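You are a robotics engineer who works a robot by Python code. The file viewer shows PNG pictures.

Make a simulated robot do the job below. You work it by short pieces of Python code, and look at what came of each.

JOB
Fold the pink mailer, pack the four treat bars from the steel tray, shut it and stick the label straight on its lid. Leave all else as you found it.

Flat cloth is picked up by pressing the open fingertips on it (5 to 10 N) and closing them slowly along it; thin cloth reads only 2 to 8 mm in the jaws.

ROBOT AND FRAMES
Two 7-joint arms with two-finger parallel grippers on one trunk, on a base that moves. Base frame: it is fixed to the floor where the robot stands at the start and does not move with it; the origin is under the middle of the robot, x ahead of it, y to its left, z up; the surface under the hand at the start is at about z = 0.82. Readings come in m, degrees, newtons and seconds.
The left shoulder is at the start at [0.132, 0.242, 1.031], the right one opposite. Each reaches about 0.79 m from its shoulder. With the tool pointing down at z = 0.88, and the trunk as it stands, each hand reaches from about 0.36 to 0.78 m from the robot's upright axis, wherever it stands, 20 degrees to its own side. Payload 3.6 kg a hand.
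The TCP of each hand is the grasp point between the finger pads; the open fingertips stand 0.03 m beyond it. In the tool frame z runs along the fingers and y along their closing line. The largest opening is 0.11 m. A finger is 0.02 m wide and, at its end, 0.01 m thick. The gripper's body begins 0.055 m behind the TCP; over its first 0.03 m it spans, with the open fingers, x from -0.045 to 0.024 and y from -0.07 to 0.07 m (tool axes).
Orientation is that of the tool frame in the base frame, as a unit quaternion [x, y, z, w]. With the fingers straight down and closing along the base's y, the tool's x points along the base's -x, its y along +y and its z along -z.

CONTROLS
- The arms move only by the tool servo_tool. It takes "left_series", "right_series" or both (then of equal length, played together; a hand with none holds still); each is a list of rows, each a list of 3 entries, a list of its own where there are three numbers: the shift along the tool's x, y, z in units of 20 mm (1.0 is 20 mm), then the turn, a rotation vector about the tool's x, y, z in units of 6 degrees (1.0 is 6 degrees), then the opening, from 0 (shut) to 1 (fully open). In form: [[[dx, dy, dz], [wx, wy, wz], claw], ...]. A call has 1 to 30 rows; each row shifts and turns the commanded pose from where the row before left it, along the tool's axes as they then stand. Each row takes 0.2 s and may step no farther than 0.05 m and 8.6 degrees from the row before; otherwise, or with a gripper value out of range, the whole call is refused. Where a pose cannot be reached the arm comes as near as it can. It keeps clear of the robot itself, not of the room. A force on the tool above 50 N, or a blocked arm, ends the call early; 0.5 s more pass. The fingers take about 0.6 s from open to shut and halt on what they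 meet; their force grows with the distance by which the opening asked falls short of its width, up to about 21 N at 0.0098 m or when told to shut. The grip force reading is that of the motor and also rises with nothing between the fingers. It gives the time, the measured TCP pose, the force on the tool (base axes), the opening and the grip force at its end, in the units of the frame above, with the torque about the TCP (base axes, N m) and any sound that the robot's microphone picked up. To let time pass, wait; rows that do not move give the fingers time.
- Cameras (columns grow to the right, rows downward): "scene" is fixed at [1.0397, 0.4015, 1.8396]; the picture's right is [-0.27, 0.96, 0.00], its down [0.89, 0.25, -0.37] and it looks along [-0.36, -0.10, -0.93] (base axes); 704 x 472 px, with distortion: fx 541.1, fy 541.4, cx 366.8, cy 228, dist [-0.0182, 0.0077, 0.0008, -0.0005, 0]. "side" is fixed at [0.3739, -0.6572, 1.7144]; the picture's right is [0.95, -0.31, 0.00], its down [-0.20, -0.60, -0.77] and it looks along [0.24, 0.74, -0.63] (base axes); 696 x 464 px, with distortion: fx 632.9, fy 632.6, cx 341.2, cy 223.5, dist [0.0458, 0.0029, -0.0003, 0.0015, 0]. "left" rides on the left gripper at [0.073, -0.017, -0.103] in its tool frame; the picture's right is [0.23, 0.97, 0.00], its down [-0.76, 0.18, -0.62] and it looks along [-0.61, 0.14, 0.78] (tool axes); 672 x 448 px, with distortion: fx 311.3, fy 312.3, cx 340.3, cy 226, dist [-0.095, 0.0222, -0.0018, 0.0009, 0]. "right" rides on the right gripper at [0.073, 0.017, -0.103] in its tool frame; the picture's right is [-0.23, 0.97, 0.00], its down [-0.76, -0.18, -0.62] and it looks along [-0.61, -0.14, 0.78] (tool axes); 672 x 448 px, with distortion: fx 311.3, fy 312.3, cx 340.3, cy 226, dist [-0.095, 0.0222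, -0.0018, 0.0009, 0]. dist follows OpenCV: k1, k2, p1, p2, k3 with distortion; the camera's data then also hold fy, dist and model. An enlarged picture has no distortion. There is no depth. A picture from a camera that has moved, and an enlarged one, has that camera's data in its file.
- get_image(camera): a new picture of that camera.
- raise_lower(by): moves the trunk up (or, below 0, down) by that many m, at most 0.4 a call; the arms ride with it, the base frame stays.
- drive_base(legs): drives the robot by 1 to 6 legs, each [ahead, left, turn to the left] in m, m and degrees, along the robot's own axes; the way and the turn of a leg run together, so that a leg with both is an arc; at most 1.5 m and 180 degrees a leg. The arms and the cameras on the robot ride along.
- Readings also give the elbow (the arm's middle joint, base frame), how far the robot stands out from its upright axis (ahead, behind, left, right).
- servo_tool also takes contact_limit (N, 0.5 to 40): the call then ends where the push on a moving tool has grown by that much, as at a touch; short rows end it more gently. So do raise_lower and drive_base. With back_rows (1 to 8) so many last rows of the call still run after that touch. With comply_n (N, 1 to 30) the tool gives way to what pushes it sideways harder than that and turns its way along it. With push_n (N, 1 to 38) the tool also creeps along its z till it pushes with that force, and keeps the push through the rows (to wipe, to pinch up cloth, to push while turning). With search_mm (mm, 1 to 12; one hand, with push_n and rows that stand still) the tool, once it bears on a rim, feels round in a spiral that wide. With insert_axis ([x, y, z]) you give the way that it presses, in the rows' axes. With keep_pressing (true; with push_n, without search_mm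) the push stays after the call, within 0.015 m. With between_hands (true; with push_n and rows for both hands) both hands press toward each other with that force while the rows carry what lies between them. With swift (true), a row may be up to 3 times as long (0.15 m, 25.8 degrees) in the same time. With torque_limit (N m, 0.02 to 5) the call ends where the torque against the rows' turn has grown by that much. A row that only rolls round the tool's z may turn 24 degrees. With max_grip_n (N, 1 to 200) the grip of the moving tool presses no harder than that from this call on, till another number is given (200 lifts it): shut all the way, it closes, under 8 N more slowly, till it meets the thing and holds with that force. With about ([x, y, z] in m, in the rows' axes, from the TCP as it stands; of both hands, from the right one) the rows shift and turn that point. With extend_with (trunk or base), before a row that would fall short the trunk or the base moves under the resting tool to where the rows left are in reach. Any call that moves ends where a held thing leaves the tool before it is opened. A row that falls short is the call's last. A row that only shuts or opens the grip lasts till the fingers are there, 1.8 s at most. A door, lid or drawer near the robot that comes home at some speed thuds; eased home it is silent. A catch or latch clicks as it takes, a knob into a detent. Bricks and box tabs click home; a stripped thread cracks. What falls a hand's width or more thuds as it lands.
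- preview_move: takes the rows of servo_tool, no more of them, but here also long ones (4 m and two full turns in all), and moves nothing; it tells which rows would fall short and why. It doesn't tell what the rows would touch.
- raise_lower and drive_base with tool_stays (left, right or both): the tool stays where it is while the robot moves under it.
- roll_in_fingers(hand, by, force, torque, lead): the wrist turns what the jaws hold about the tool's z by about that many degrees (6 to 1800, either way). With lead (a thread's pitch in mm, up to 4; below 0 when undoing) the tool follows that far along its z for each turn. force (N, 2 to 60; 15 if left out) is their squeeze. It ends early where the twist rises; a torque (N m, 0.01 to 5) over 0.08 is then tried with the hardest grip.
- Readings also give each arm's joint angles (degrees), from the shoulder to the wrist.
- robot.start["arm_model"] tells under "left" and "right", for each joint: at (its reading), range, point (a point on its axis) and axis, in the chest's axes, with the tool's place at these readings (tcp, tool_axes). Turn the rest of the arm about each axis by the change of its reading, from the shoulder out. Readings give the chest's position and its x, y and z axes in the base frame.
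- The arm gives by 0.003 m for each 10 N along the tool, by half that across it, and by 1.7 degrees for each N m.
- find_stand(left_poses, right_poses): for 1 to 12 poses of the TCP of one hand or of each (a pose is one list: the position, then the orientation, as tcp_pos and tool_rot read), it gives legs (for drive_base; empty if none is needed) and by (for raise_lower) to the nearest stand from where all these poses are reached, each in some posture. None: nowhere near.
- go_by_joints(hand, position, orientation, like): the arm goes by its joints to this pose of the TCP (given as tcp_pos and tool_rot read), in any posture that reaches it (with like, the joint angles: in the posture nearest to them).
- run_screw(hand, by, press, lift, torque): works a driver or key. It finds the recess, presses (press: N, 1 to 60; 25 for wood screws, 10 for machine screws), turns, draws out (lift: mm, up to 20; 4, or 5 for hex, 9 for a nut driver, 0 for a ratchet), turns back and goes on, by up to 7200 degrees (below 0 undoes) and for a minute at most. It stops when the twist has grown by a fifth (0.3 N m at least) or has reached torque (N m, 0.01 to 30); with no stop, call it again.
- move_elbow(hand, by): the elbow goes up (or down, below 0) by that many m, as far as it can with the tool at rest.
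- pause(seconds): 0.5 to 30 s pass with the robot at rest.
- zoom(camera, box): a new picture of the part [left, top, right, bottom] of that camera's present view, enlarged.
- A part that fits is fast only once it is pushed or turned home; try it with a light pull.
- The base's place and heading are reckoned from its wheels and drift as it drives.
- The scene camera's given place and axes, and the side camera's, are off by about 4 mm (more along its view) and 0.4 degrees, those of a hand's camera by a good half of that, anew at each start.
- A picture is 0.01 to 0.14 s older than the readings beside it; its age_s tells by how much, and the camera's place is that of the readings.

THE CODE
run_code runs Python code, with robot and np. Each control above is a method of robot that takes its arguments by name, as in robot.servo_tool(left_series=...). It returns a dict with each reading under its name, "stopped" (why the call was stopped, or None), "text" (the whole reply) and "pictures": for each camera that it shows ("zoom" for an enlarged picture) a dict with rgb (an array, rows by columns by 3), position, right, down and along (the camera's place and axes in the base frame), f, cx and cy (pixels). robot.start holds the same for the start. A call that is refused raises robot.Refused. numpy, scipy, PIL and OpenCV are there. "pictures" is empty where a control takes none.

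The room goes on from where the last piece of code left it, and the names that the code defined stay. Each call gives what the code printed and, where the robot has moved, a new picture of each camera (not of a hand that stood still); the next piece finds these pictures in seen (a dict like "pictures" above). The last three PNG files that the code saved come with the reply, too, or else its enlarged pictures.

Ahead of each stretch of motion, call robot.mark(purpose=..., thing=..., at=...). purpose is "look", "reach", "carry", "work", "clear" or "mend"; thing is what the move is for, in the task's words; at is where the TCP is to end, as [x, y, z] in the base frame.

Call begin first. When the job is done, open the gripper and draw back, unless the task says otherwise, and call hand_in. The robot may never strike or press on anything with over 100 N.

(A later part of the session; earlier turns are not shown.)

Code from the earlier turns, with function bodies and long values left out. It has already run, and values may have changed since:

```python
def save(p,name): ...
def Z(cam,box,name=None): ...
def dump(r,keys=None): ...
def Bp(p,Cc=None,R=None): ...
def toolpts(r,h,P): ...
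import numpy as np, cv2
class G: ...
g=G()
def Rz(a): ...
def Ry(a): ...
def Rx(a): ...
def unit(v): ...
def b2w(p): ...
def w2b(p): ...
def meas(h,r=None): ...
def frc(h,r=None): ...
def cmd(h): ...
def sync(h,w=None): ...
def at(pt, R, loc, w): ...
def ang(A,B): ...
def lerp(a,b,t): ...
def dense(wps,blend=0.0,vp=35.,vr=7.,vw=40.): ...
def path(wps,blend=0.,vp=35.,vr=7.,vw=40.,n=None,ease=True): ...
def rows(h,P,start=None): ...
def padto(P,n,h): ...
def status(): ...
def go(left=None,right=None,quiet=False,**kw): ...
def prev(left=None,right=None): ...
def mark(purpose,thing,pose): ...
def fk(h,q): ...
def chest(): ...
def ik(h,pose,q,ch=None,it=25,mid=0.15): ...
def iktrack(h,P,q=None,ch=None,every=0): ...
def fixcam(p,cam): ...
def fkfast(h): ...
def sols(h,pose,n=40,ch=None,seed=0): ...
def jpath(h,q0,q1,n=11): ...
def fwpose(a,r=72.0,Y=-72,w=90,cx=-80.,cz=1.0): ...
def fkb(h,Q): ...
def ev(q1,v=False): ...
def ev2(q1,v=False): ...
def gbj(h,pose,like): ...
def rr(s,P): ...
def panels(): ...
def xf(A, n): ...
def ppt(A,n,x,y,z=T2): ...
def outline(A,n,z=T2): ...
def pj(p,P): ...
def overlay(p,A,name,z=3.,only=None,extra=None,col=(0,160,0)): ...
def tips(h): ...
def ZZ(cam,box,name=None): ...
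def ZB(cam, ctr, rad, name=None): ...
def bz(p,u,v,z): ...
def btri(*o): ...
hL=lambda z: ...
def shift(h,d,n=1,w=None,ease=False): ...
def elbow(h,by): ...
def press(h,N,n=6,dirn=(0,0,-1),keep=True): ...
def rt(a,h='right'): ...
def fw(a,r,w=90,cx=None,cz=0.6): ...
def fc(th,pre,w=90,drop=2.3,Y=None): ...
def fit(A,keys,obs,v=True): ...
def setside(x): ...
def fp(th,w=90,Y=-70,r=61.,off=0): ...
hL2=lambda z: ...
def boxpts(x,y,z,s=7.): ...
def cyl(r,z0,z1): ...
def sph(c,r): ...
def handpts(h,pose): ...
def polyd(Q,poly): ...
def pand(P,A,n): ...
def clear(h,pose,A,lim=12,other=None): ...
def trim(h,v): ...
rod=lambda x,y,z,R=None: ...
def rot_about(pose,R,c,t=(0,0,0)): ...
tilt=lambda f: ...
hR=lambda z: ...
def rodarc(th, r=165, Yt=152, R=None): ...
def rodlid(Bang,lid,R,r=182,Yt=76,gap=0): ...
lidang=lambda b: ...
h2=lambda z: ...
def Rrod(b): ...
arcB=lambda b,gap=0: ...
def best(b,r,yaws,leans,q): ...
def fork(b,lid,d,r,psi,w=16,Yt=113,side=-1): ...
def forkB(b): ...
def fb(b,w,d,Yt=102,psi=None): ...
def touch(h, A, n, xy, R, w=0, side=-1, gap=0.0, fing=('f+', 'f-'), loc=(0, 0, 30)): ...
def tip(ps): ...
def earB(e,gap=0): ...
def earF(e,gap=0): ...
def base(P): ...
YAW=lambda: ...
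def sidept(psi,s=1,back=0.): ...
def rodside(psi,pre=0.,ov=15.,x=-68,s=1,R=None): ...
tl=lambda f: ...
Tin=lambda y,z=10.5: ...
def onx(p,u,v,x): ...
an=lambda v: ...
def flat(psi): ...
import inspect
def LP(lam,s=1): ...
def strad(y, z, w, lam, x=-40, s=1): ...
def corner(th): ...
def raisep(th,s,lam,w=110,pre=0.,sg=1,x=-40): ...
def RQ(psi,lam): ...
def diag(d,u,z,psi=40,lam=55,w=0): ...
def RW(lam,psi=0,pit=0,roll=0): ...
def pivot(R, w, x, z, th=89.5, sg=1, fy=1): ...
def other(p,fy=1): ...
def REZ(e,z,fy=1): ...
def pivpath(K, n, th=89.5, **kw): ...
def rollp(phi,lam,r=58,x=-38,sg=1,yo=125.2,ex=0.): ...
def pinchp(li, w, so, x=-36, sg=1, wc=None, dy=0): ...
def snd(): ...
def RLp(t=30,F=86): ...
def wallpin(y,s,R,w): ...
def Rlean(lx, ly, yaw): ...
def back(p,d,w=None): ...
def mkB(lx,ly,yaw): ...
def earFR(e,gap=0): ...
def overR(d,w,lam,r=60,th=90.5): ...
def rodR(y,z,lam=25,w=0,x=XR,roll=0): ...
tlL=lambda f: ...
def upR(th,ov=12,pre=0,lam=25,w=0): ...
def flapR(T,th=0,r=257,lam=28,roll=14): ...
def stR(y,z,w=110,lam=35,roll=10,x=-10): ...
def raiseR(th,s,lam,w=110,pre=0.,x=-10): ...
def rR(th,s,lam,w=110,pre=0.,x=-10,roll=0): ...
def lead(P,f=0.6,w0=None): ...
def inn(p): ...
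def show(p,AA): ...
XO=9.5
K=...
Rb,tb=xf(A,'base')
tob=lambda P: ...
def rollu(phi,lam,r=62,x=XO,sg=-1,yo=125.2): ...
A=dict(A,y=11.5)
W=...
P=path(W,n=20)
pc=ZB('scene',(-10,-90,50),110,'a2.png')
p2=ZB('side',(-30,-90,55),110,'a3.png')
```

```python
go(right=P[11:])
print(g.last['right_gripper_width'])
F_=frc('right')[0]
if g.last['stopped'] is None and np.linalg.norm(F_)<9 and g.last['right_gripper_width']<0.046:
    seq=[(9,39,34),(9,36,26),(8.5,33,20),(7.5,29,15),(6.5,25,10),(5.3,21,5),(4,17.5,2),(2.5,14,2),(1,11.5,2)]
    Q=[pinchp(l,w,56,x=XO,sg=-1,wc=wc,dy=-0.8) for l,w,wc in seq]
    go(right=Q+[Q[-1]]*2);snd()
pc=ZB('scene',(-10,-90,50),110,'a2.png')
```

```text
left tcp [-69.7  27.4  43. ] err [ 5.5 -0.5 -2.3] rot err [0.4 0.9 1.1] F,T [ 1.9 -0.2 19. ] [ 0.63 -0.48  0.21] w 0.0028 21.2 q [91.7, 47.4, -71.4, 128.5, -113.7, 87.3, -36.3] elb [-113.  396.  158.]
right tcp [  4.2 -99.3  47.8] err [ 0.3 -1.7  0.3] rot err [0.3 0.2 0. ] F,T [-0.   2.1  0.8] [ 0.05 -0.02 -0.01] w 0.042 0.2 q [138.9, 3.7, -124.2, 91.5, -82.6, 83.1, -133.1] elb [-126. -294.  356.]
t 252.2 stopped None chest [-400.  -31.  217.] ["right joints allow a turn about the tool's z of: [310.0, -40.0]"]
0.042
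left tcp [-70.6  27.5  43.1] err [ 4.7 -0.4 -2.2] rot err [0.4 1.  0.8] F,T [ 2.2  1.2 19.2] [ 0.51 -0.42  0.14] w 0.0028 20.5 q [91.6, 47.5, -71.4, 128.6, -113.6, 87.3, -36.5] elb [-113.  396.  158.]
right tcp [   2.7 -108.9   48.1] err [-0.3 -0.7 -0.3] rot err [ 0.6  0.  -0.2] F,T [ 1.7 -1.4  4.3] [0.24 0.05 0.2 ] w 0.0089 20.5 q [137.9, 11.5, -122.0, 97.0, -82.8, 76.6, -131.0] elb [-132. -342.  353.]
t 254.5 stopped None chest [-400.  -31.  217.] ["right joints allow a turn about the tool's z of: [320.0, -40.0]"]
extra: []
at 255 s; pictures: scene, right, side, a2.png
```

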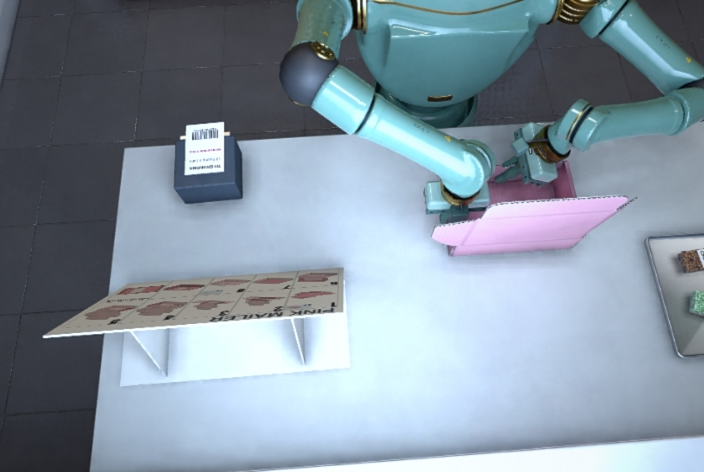

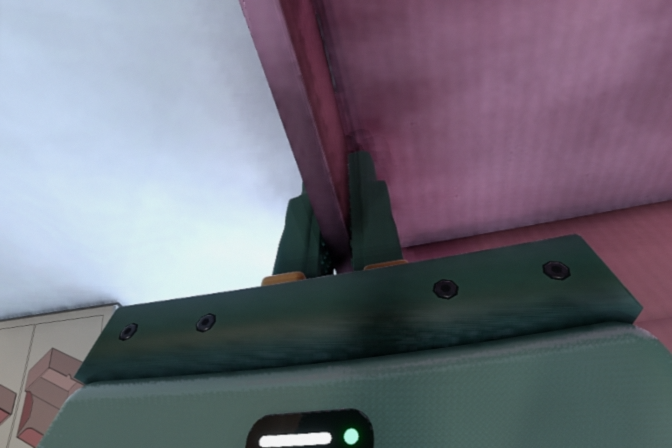

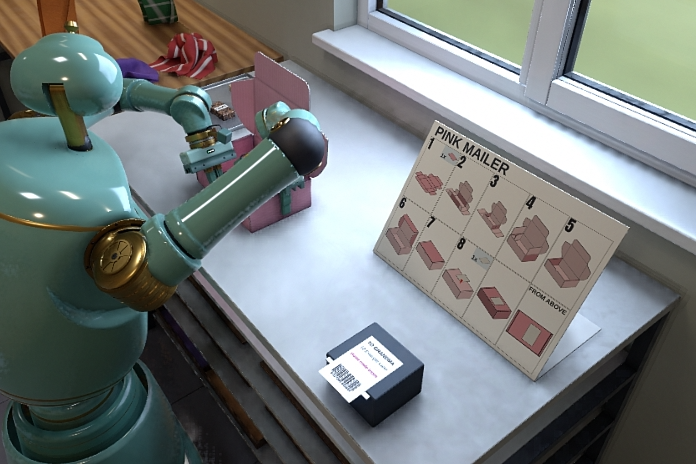

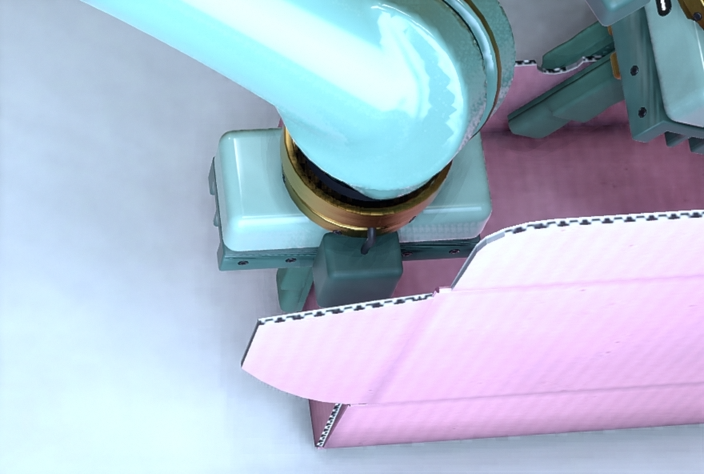

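```python
c=cmd('right')
Q=[(c[0]+np.array([0,0.15*min(i,7),-0.15*min(i,7)]),c[1],w) for i,w in enumerate([4,6,7.5,9,10.5,12,13.5,15,15],1)]
go(right=Q); snd()
pq=Z('right',(230,0,430,200),'a1.png')
```

```text
left tcp [-70.6  27.5  43. ] err [ 4.7 -0.4 -2.3] rot err [0.4 1.  0.7] F,T [ 2.7  1.1 19.3] [ 0.57 -0.42  0.12] w 0.0028 21.2 q [91.8, 47.5, -71.3, 128.7, -113.5, 87.4, -36.4] elb [-117.  397.  153.]
right tcp [   3.4 -107.    45.7] err [ 0.5  0.1 -1.7] rot err [ 0.2  0.1 -0.2] F,T [ 0.5 -0.1 -0.9] [-0.01  0.04 -0.05] w 0.0155 0.0 q [138.6, 10.5, -122.9, 96.6, -81.3, 75.9, -131.1] elb [-131. -332.  353.]
t 256.7 stopped None chest [-401.  -30.  217.] ["right joints allow a turn about the tool's z of: [320.0, -40.0]", 'heard: click, click']
extra: ['heard: click, click']
at 257 s; pictures: scene, right, side, a1.png
```

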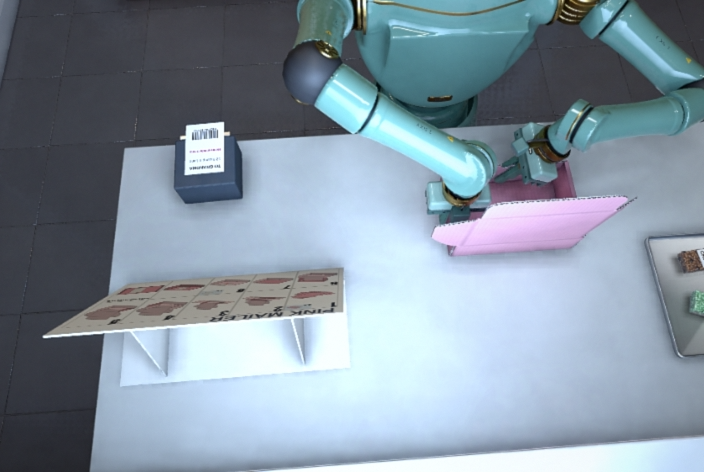

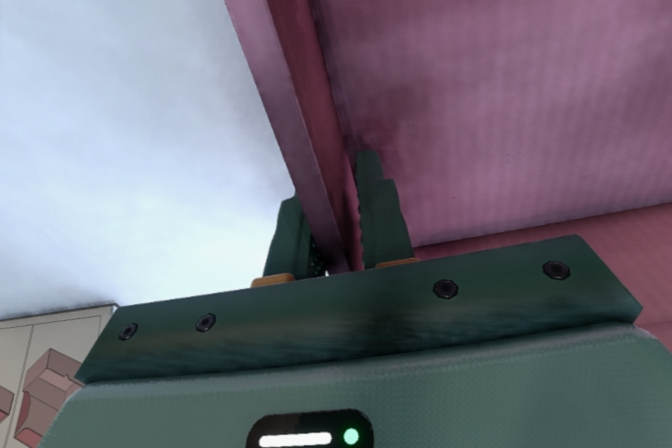

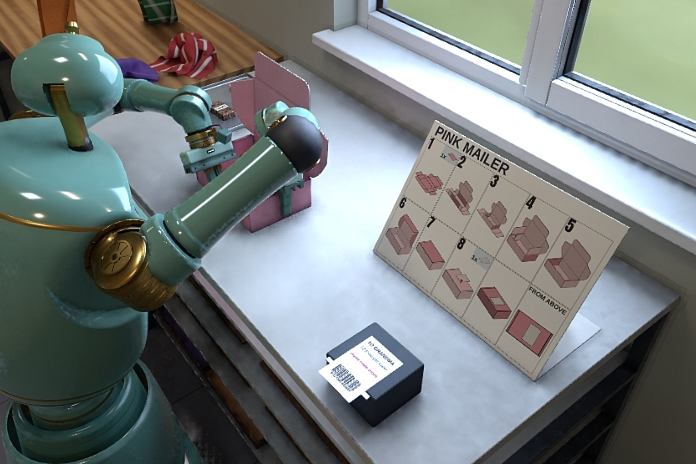

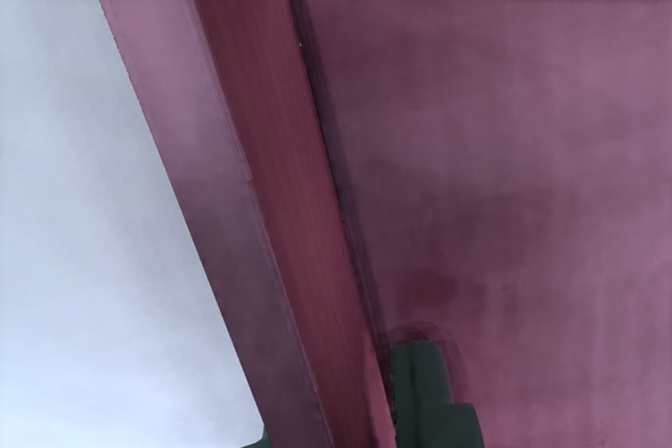

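```python
A=dict(A,oR=90,sR=90,iR=90,FR=90,BR=90,F=90.5,B=86.5)
t1=ZB('side',(220,400,20),150,'a1.png'); t2=ZZ('scene',(600,200,704,380),'a2.png')
print(g.R, g.O)
```

```text
[[ 0.9095 -0.4157  0.    ]
 [ 0.4157  0.9095  0.    ]
 [ 0.      0.      1.    ]] [0.5482 0.5456 0.82  ]
at 257 s; pictures: a1.png, a2.png
```

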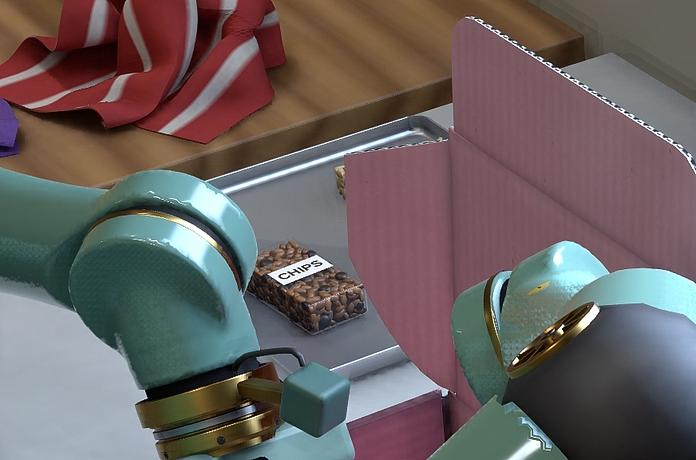

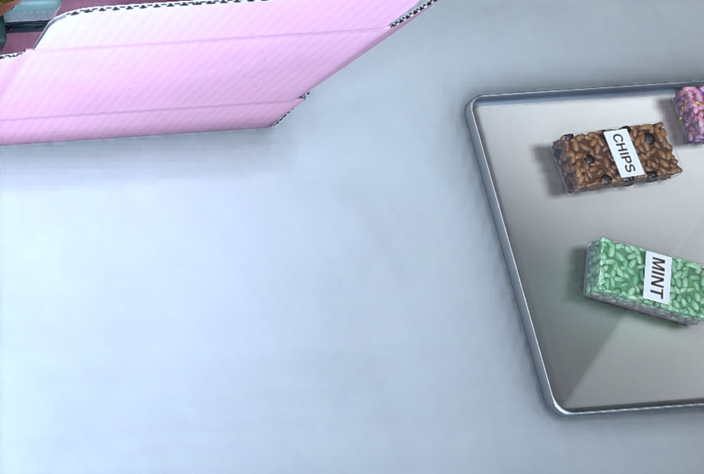

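```python
c1=ZB('side',(176,328,15),55,'a1.png'); c2=ZZ('scene',(644,236,704,330),'a2.png')
S0=fixcam(robot.start['pictures']['side'],'side') if 'fixcam' in globals() else None
from PIL import Image
im=Image.fromarray(np.asarray(robot.start['pictures']['side']['rgb']).astype('uint8')).crop((180,60,300,140)).resize((720,480),Image.LANCZOS);im.save('a3.png')
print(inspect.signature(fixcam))
```

```text
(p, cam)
at 257 s; pictures: a1.png, a2.png, a3.png
```

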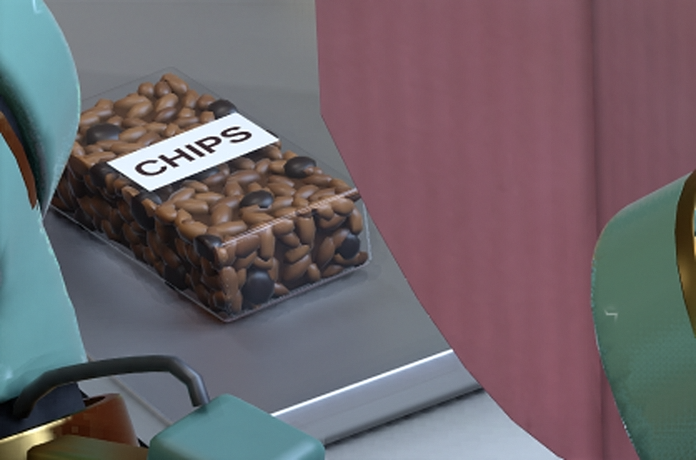

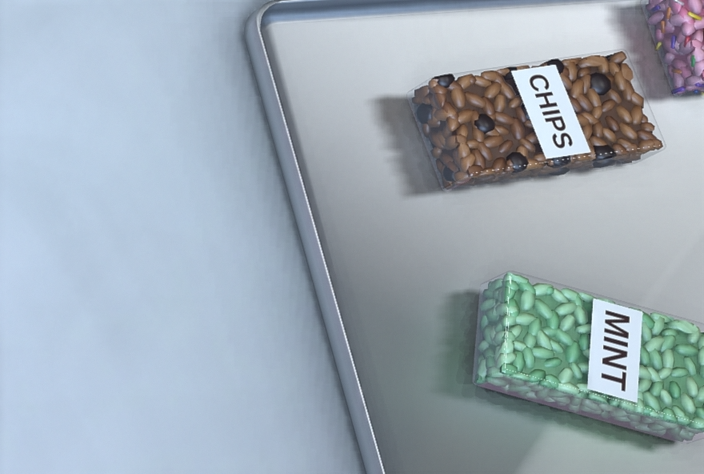

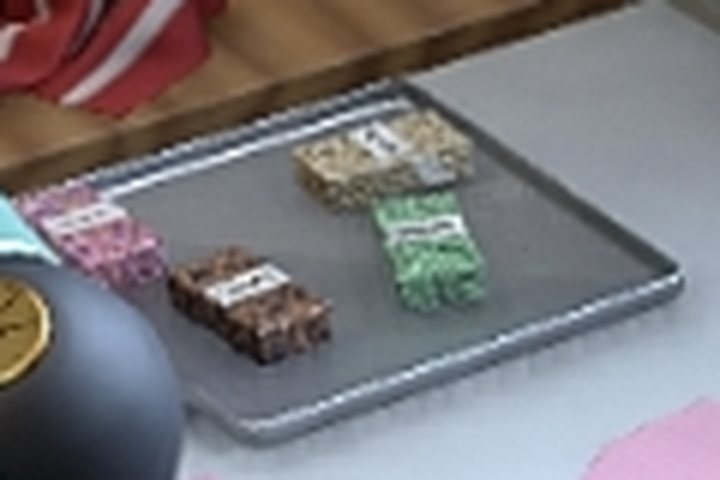

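```python
L=[btri((c1,*a),(c2,*b))[0] for a,b in [((107,162),(555,65)),((237,113),(590,152)),((279,140),(546,159)),((148,191),(511,70))]]
L=np.array(L);print(L,L.mean(0));zt=L[:,2].mean()
print('chips top',[bz(c1,*a,zt).tolist() for a in [(217,244),(364,190),(172,67)]],[bz(c2,*a,zt).tolist() for a in [(626,50),(664,146)]])
print('bottom',btri((c1,227,323),(c2,409,97)),btri((c1,372,258),(c2,445,191)))
print('mint tag',[bz(c2,*a,zt).tolist() for a in [(593,298),(643,310),(637,402),(587,390)]], 'end',[bz(c2,*a,zt).tolist() for a in [(508,270),(501,372)]])
s0=S0
def sb(u,v,z): return bz(s0,180+(u+0.5)/6-0.5,60+(v+0.5)/6-0.5,z).tolist()
print('chips',sb(246,285,zt),'mint',sb(424,229,zt),'plain',sb(380,140,zt),'spr',sb(88,220,zt))
print('plain corners',[sb(*a,zt) for a in [(293,150),(330,176),(472,140),(430,108)]])
print('spr corners',[sb(*a,zt) for a in [(88,183),(160,238),(98,258),(20,200)]])
print('tray',[sb(*a,15) for a in [(245,432),(682,275),(400,78)]])
```

```text
[[144.2 377.9  26.2]
 [180.  377.3  26. ]
 [179.9 359.8  25.9]
 [143.5 360.2  26.2]] [161.9   368.8    26.075]
chips top [[141.3, 329.4, 26.1], [180.6, 327.2, 26.1], [181.5, 406.2, 26.1]] [[142.8, 407.5, 26.1], [182.3, 406.3, 26.1]]
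bottom (array([142.5, 331.3,   4.1]), [0.0001, 0.0001]) (array([182.1, 329.3,   6.7]), [0.0001, 0.0001])
mint tag [[234.9, 355.7, 26.1], [242.2, 372.4, 26.1], [275.0, 356.2, 26.1], [267.8, 339.7, 26.1]] end [[219.5, 328.3, 26.1], [256.3, 310.8, 26.1]]
chips [161.9, 371.3, 26.1] mint [255.6, 359.7, 26.1] plain [294.4, 448.3, 26.1] spr [142.3, 474.1, 26.1]
plain corners [[256.4, 468.2, 26.1], [253.9, 433.8, 26.1], [328.1, 417.8, 26.1], [333.5, 459.7, 26.1]]
spr corners [[162.9, 506.0, 26.1], [157.7, 436.2, 26.1], [125.3, 439.2, 26.1], [129.2, 512.9, 26.1]]
tray [[96.0, 278.7, 15.0], [330.5, 258.5, 15.0], [355.1, 516.1, 15.0]]
at 257 s; pictures: none, as the robot has not moved
```

```python
pb=ZB('scene',(40,0,130),210,'a1.png');p2=ZB('side',(60,0,170),200,'a2.png')
overlay(pb,A,'a1.png',only=['B','lid','tuck','dL','dR','oL','oR']);overlay(p2,A,'a2.png',only=['B','lid','tuck','dL','dR','oL','oR'])
print(A)
```

```text
{'x': 4.5, 'y': 11.5, 'yaw': -5.3, 'F': 90.5, 'B': 86.5, 'lid': 0.4, 'dL': 31, 'BL': 90, 'FL': 90, 'oL': 90, 'sL': 90, 'iL': 90, 'FR': 90, 'BR': 90, 'oR': 90, 'sR': 90, 'iR': 90}
at 257 s; pictures: a1.png, a2.png
```

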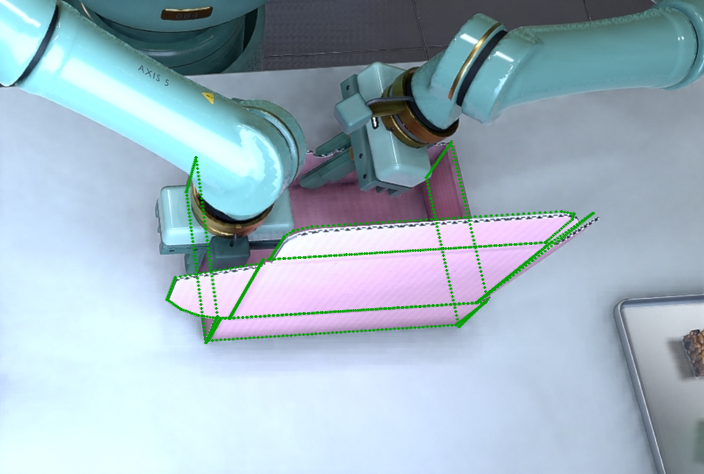

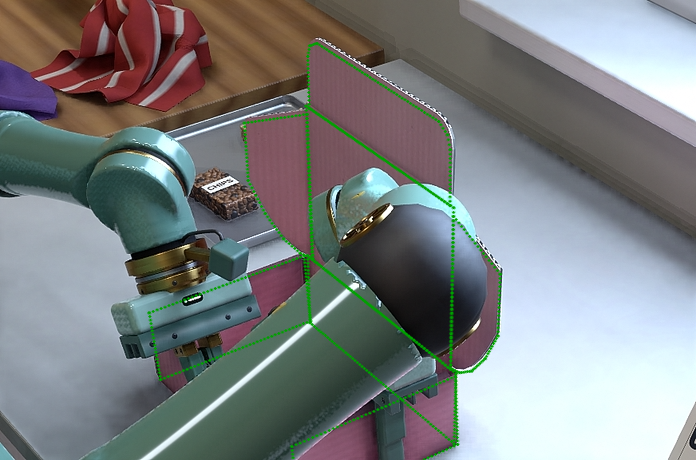

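```python
import inspect
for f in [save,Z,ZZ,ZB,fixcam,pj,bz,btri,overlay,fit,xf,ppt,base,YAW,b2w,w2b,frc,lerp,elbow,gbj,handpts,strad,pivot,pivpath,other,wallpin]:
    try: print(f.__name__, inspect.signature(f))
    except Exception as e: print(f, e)
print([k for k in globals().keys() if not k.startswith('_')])
print(vars(g).keys())
ps=robot.get_image(camera='scene')['pictures']['scene']
pd=robot.get_image(camera='side')['pictures']['side']
from PIL import Image
Image.fromarray(ps['rgb']).resize((1408,944)).save('s0.png')
Image.fromarray(pd['rgb']).resize((1392,928)).save('s1.png')
```

```text
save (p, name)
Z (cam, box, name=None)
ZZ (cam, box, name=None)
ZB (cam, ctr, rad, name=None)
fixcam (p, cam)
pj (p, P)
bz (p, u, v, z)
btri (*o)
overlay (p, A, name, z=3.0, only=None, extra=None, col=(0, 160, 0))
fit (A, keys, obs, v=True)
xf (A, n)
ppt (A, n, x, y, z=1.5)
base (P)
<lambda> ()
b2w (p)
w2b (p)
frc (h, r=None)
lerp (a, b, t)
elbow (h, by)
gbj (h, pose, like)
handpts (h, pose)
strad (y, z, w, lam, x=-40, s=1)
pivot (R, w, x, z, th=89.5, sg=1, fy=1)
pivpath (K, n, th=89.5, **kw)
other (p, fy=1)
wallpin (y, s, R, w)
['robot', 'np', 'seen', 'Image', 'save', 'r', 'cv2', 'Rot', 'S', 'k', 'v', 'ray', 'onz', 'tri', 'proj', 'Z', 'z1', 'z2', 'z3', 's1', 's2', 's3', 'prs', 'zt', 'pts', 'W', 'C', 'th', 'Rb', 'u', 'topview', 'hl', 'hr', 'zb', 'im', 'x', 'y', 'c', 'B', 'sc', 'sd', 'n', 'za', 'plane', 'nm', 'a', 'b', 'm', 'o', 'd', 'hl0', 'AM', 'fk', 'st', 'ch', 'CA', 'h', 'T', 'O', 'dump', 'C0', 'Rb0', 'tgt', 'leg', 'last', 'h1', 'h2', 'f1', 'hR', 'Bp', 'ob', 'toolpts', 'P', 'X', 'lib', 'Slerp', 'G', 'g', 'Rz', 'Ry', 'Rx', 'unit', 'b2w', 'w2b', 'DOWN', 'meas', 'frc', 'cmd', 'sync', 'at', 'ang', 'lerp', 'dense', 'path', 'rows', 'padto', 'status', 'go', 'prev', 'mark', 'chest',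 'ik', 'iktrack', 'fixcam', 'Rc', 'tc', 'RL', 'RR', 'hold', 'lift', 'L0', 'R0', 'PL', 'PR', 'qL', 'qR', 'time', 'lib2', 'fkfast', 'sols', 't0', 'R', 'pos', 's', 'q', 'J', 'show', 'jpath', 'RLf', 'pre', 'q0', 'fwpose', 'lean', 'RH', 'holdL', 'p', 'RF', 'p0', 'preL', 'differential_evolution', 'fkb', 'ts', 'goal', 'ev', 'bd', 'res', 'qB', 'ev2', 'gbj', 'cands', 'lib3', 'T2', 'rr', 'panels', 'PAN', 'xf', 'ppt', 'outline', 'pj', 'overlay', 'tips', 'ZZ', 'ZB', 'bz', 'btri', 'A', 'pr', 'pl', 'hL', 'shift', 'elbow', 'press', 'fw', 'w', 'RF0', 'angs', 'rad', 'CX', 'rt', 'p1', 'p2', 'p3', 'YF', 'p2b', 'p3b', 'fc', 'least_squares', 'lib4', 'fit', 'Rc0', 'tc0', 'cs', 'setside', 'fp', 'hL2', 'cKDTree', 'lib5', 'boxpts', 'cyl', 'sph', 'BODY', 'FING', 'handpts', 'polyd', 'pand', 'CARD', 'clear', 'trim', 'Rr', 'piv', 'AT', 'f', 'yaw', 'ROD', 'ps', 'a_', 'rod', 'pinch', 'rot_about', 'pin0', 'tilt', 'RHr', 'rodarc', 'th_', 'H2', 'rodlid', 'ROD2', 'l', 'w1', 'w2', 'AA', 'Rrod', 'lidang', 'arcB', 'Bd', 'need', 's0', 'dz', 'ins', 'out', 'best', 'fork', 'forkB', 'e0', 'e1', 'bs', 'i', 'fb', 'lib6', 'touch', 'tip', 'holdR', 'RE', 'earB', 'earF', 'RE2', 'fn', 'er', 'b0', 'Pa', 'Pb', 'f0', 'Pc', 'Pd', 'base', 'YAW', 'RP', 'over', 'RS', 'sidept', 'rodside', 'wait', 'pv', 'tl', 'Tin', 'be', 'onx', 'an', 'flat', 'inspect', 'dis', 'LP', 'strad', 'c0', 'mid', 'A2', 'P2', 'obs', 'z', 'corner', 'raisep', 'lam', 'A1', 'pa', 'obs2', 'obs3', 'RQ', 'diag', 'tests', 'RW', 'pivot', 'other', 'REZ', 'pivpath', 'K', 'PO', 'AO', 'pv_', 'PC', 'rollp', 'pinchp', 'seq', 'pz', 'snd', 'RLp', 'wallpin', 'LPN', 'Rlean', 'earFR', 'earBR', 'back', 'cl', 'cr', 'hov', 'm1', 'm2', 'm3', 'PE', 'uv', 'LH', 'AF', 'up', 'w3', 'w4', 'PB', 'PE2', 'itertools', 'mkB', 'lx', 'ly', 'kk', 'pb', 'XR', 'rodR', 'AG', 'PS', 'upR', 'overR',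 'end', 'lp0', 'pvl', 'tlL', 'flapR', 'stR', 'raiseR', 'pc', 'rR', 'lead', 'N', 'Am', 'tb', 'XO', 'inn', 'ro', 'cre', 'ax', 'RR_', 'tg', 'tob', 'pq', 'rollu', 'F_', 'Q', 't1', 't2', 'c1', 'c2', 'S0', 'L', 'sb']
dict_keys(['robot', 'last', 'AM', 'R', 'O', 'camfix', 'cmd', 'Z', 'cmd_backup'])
at 257 s; pictures: s0.png, s1.png
```

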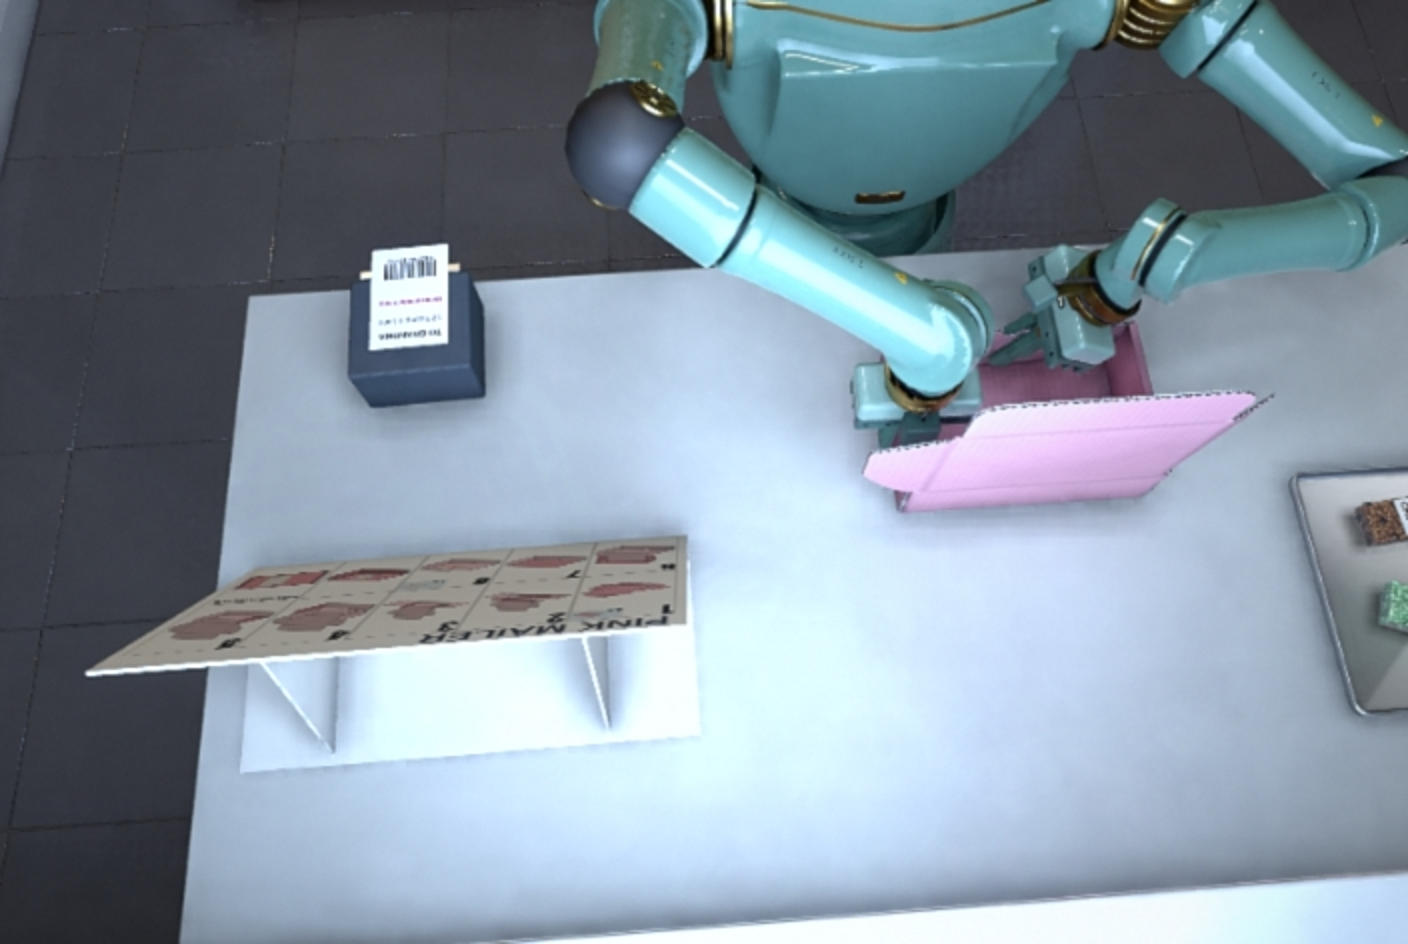

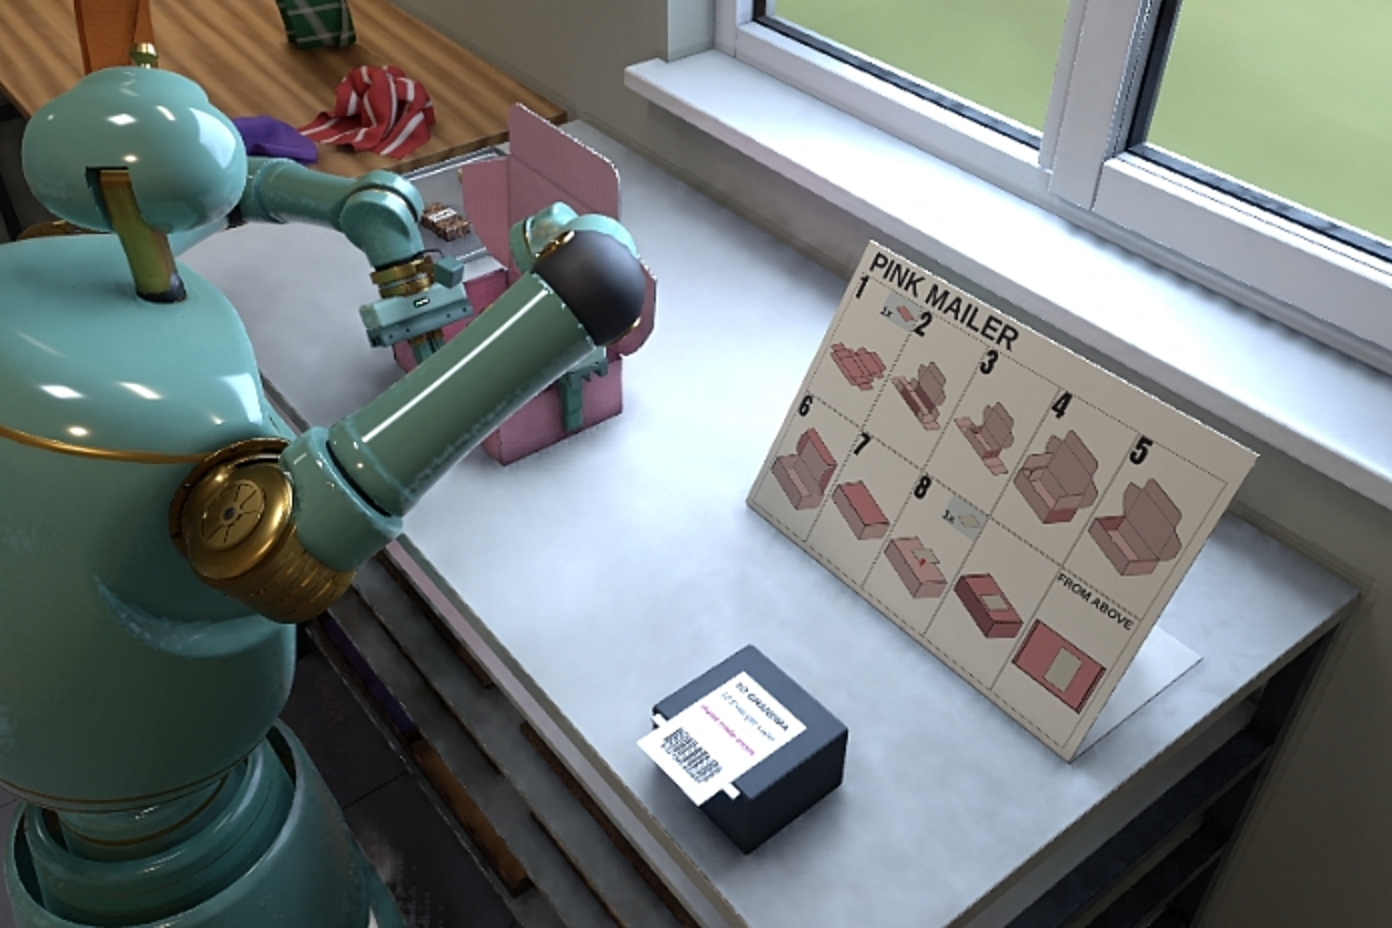

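```python
z=Z('side',[370,195,490,305],'c1.png'); z=Z('side',[460,255,580,370],'c2.png'); z=Z('side',[490,190,620,310],'c3.png')
```

```text
at 257 s; pictures: c1.png, c2.png, c3.png
```

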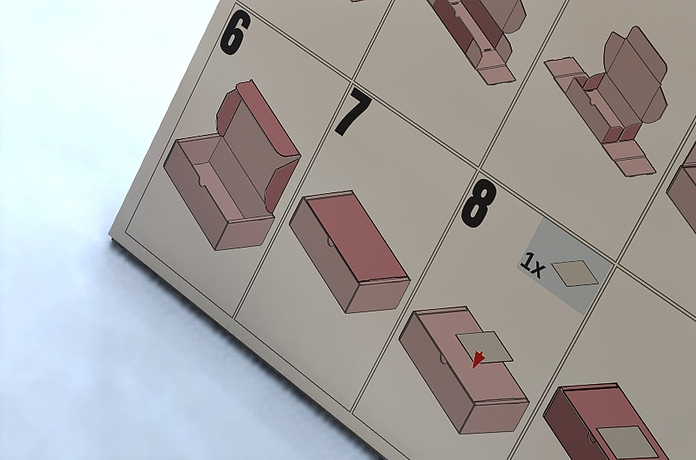

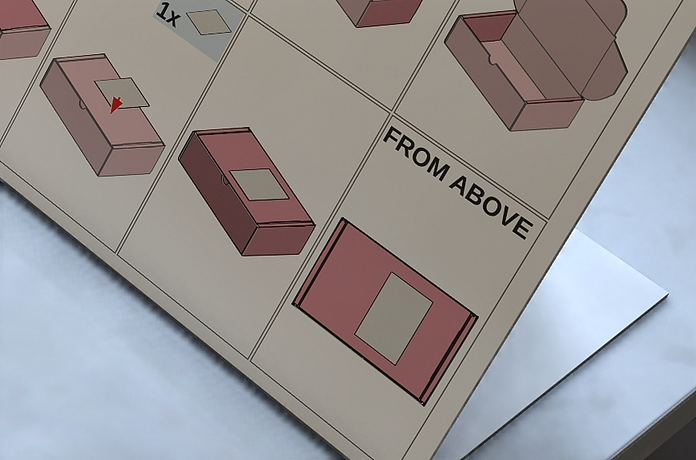

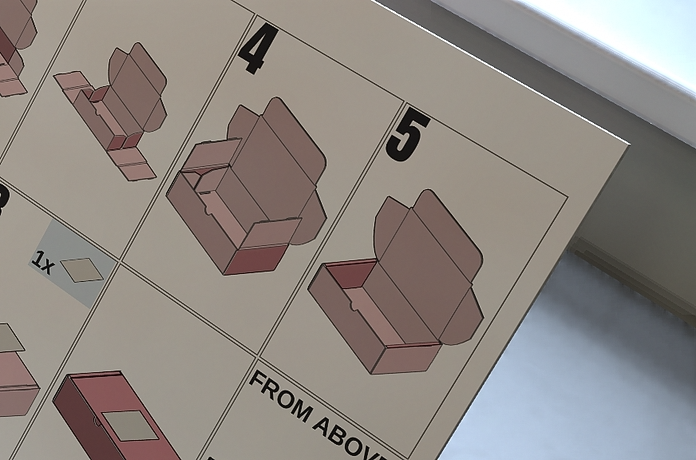

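```python
A['dL']=28
def forkpose(A,n,xy,zdir,ysign,w,lead_=0):
    Rp,tp=xf(A,n);z=unit(list(zdir)+[0]);y=np.array([0,0,ysign*1.]);R=Rp@np.array([np.cross(y,z),y,z]).T
    return at(Rp@np.array([xy[0],xy[1],1.5])+tp,R,(0,0,30),w)
def fkR(th,w,a=92,rho=28,inc=45): return forkpose(dict(A,dR=th),'dR',(153.3+a,-112-rho),(-np.cos(np.radians(inc)),np.sin(np.radians(inc))),-1,w)
def fkT(th,w,d=30,y=-80,inc=45): return forkpose(dict(A,tuck=th,dR=57),'tuck',(307+d,y),(-np.cos(np.radians(inc)),np.sin(np.radians(inc))),-1,w)
LHp=(meas('left')[0],meas('left')[1],2)
c0=cmd('right');up=(c0[0]+[0,-2,82],c0[1],24)
f0=fkR(0,24);pre=back(f0,62)
print('f0',tip(f0),'pre',tip(pre))
mid=lerp(up,pre,0.5);mid=(mid[0]+[-35,-10,10],mid[1],24)
P1=path([c0,(c0[0]+[0,0,15],c0[1],24),up,mid,pre],blend=25,vp=32,vr=7.5)
for p in P1: print(tip(p),clear('right',p,A,12,LHp))
q=iktrack('right',P1,every=3)
P2=path([pre,f0],vp=25)
q=iktrack('right',P2,q)
for p in P2: print(tip(p),clear('right',p,A,12,LHp))
P3=[fkR(t,5) for t in np.linspace(0,122,17)]
q=iktrack('right',P3,q,every=2)
for t,p in zip(np.linspace(0,122,17),P3): print(round(t),tip(p),clear('right',p,dict(A,dR=t),15,LHp))
```

```text
f0 [  81. -136.  167.] pre [  79. -180.  210.]
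[   3. -108.   35.] {'f+:sR': 10.2, 'f+:iR': 9.3, 'f-:FR': 10.7, 'f-:BR': 9.7, 'f-:oR': 5.5, 'f-:sR': 5.7}
[   3. -109.   66.] {'f+:sR': 9.4, 'f+:iR': 9.2, 'f-:BR': 11.9, 'f-:oR': 7.7, 'f-:sR': 7.7}
[   2. -113.   97.] {}
[   2. -120.  112.] {}
[   1. -126.  122.] {}
[   1. -133.  131.] {}
[   0. -139.  141.] {}
[   1. -145.  150.] {}
[   5. -151.  159.] {}
[  11. -156.  167.] {}
[  20. -160.  175.] {}
[  31. -164.  182.] {}
[  43. -168.  189.] {'f+:dR': 9.0}
[  55. -172.  196.] {'f+:dR': -0.8}
[  67. -176.  203.] {'f+:dR': 4.2}
[  75. -179.  208.] {}
[  79. -180.  210.] {}
   0 [ 140.   11. -122.   96.  -81.   78. -133.] 0.0 0.0 elb [-137. -333.  362.]
   3 [ 146.   16. -118.   92.  -74.   89. -136.] 0.0 0.0 elb [-159. -357.  387.]
   6 [ 145.   24. -117.   90.  -68.   92. -126.] 0.0 0.0 elb [-170. -397.  378.]
   9 [ 144.   30. -115.   87.  -62.   92. -113.] 0.0 0.0 elb [-182. -429.  365.]
   12 [ 142.   34. -115.   81.  -55.   89. -100.] 0.0 0.0 elb [-184. -446.  352.]
   15 [ 140.   36. -114.   77.  -49.   83.  -85.] 0.0 0.0 elb [-188. -457.  343.]
right ik worst 0.0 min margin 24.2 q [ 140.   37. -114.   77.  -48.   82.  -83.] elbow [-189. -458.  342.]
right ik worst 0.0 min margin 30.6 q [ 136.   34. -114.   82.  -47.   71.  -78.] elbow [-171. -445.  328.]
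[  79. -171.  201.] {}
[  80. -153.  184.] {'f+:dR': 12.0, 'f-:dR': 12.0}
[  80. -141.  172.] {'f+:dR': 12.0, 'f-:dR': 12.0}
[  81. -136.  167.] {'f+:dR': 12.0, 'f-:dR': 12.0}
   0 [ 136.   34. -114.   82.  -47.   71.  -78.] 0.0 0.0 elb [-171. -445.  328.]
   2 [ 143.   37. -119.   96.  -49.   53.  -51.] 0.0 0.0 elb [-198. -462.  351.]
   4 [ 153.   36. -127.  107.  -57.   38.  -20.] 0.0 0.0 elb [-219. -455.  385.]
   6 [ 162.   30. -134.  114.  -75.   30.   20.] 0.0 0.0 elb [-235. -426.  425.]
   8 [ 163.   25. -130.  118. -100.   40.   54.] 0.0 0.0 elb [-232. -402.  438.]
   10 [ 159.   21. -122.  117. -112.   60.   70.] 0.0 0.0 elb [-212. -378.  434.]
   12 [ 157.   13. -117.  112. -115.   77.   78.] 0.0 0.0 elb [-194. -338.  433.]
   14 [ 155.    5. -115.  103. -115.   91.   82.] 0.0 0.0 elb [-180. -293.  428.]
   16 [ 152.   -4. -116.   91. -115.  104.   83.] 0.0 0.0 elb [-170. -249.  417.]
right ik worst 0.0 min margin 6.1 q [ 152.   -4. -116.   91. -115.  104.   83.] elbow [-170. -249.  417.]
0 [  81. -136.  167.] {'f+:dR': 2.5, 'f-:dR': 2.5}
8 [  77. -136.  167.] {'f+:dR': 2.5, 'f-:dR': 2.5}
15 [  73. -135.  167.] {'f+:dR': 2.5, 'f-:dR': 2.5}
23 [  70. -133.  167.] {'f+:dR': 2.5, 'f-:dR': 2.5}
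30 [  67. -131.  167.] {'f+:dR': 2.5, 'f-:dR': 2.5}
38 [  64. -129.  167.] {'f+:dR': 2.5, 'f-:dR': 2.5}
46 [  61. -126.  168.] {'f+:dR': 2.5, 'f-:dR': 2.5}
53 [  59. -123.  168.] {'f+:dR': 2.5, 'f-:dR': 2.5}
61 [  58. -120.  168.] {'f+:dR': 2.5, 'f-:dR': 2.5}
69 [  56. -116.  168.] {'f+:dR': 2.5, 'f-:dR': 2.5}
76 [  56. -112.  168.] {'f+:dR': 2.5, 'f-:dR': 2.5}
84 [  55. -109.  168.] {'f+:dR': 2.5, 'f-:dR': 2.5}
92 [  55. -105.  168.] {'f+:dR': 2.5, 'f-:dR': 2.5}
99 [  56. -101.  168.] {'f+:dR': 2.5, 'f-:dR': 2.5}
107 [ 57. -98. 168.] {'f+:dR': 2.5, 'f-:lid': 14.7, 'f-:dR': 2.5, 'other': 39}
114 [ 59. -94. 168.] {'f+:dR': 2.5, 'f-:lid': 12.0, 'f-:dR': 2.5, 'other': 31}
122 [ 61. -91. 168.] {'f+:dR': 2.5, 'f-:lid': 9.1, 'f-:dR': 2.5, 'other': 30}
at 257 s; pictures: none, as the robot has not moved
```

```python
f0=fkR(0,24);pre=back(f0,88)
mid=lerp(up,pre,0.5);mid=(mid[0]+[-22,-14,5],mid[1],24)
P1=path([c0,(c0[0]+[0,0,15],c0[1],24),up,mid,pre,f0],blend=22,vp=30,vr=7.5)
for p in P1: print(tip(p),clear('right',p,A,12,LHp))
q=iktrack('right',P1)
ok=all(min([v for k,v in clear('right',p,A,12,LHp).items()]+[99])>4 for p in P1)
print(ok,len(P1))
if ok:
    mark('reach','right dust flap of the mailer lid',f0)
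    go(right=P1)
```

```text
[   3. -108.   33.] {'f+:sR': 10.0, 'f+:iR': 9.3, 'f-:FR': 10.6, 'f-:BR': 9.6, 'f-:oR': 5.4, 'f-:sR': 5.4}
[   3. -109.   63.] {'f+:sR': 9.5, 'f+:iR': 9.3, 'f-:BR': 11.6, 'f-:oR': 7.5, 'f-:sR': 7.5}
[   3. -111.   91.] {}
[   4. -120.  110.] {}
[   5. -128.  120.] {}
[   7. -137.  130.] {}
[   8. -145.  140.] {}
[  10. -153.  150.] {}
[  13. -161.  160.] {}
[  18. -167.  170.] {}
[  25. -173.  179.] {}
[  34. -177.  188.] {}
[  44. -181.  197.] {'f+:dR': 12.0}
[  53. -186.  206.] {'f+:dR': 11.4}
[  63. -191.  215.] {}
[  73. -193.  221.] {}
[  79. -177.  208.] {}
[  80. -157.  187.] {'f+:dR': 12.0, 'f-:dR': 12.0}
[  80. -142.  173.] {'f+:dR': 12.0, 'f-:dR': 12.0}
[  81. -136.  167.] {'f+:dR': 12.0, 'f-:dR': 12.0}
right ik worst 0.0 min margin 24.1 q [ 136.   33. -114.   82.  -47.   71.  -78.] elbow [-171. -445.  329.]
True 20
left tcp [-70.6  27.4  43. ] err [ 4.6 -0.5 -2.3] rot err [0.4 1.  0.7] F,T [ 0.2  3.2 18.3] [ 0.44 -0.43  0.13] w 0.0028 21.3 q [91.7, 47.5, -71.3, 128.7, -113.6, 87.3, -36.4] elb [-117.  397.  153.]
right tcp [  80.9 -159.5  187.3] err [ 1.1 -2.1 -0.4] rot err [ 0.2  0.3 -0.5] F,T [ 0.  -0.2 -0.1] [-0.   -0.01 -0.02] w 0.0243 0.0 q [138.0, 33.0, -117.1, 81.7, -43.3, 70.0, -79.0] elb [-169. -446.  335.]
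t 261.2 stopped None chest [-401.  -30.  217.] ["right joints allow a turn about the tool's z of: [270.0, -100.0]"]
at 261 s; pictures: scene, right, side
```

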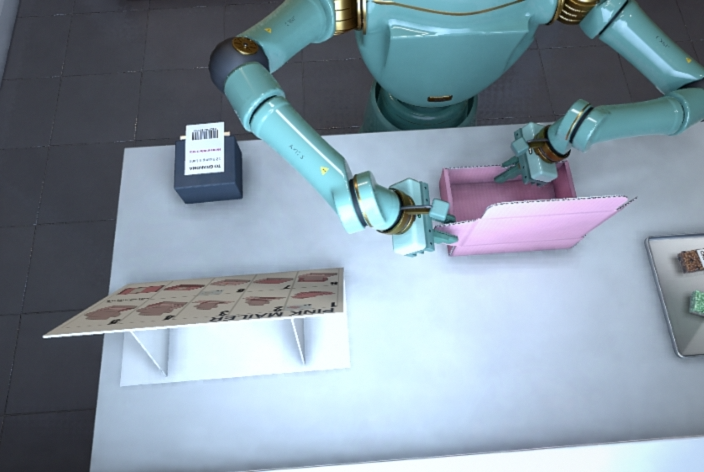

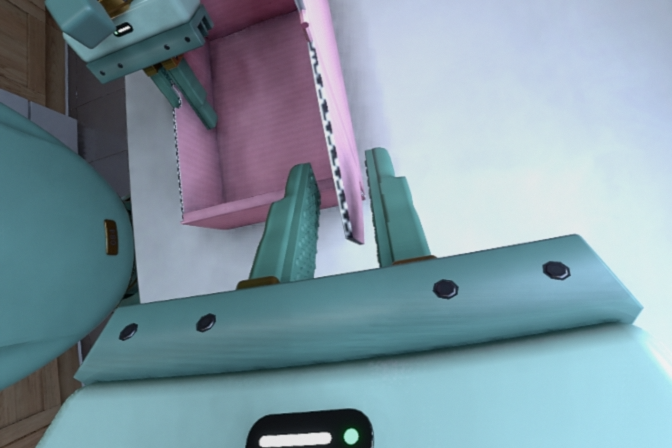

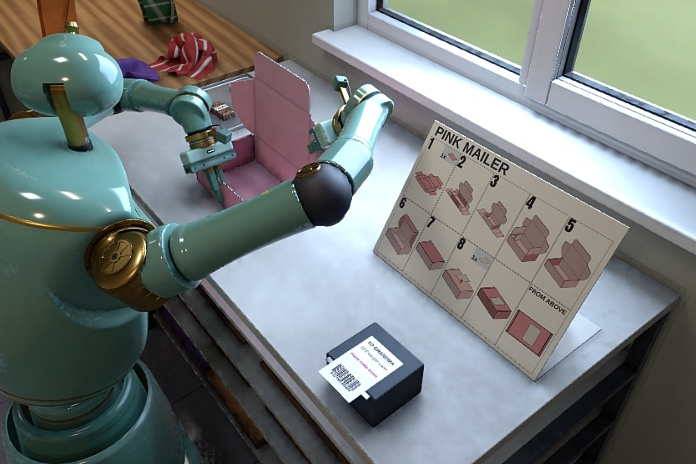

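```python
pr=ZZ('right',[150,0,510,260],'r0.png');overlay(pr,A,'o1.png',z=1.5,only=['dR','lid','tuck','sR','F'],extra=tips('right'))
ps=ZB('scene',(60,-10,150),130,'s0.png');overlay(ps,A,'o2.png',z=1.5,only=['dR','lid','tuck','sR','dL','sL'],extra=tips('right'))
pd=ZB('side',(60,-10,170),170,'s1.png');overlay(pd,A,'o3.png',z=1.5,only=['dR','lid','tuck','sR','dL','sL'],extra=tips('right'))
```

```text
at 261 s; pictures: o2.png, s1.png, o3.png
```

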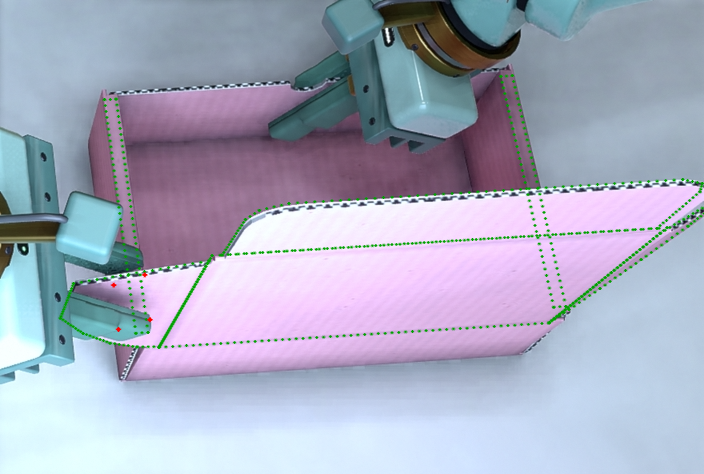

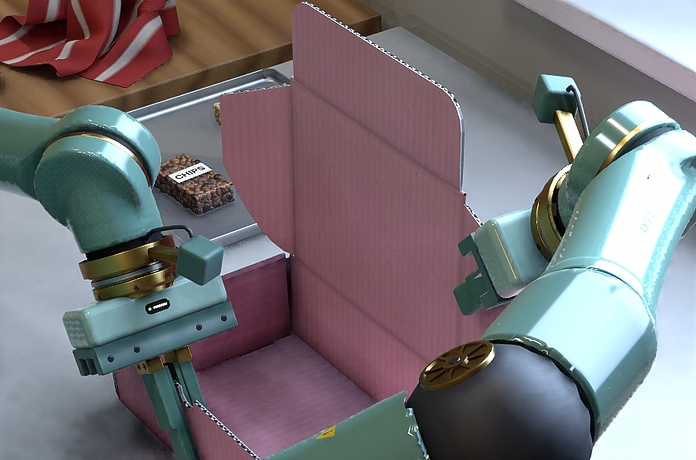

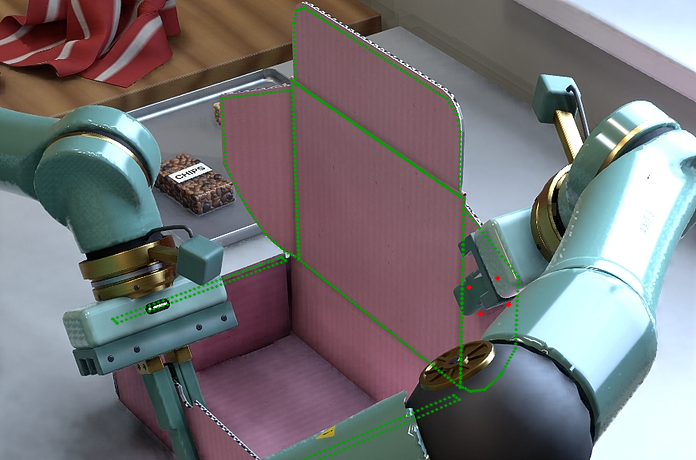

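View o1.png

```text
The path o1.png is not an absolute path, it should start with `/`. Maybe you meant /o1.png?
```

```python
overlay(pr,A,'o1.png',z=1.5,only=['dR','lid','tuck','sR','F'],extra=tips('right'))
import os;print(os.getcwd())
```

```text
/workdir/runs/start0
at 261 s; pictures: o1.png
```

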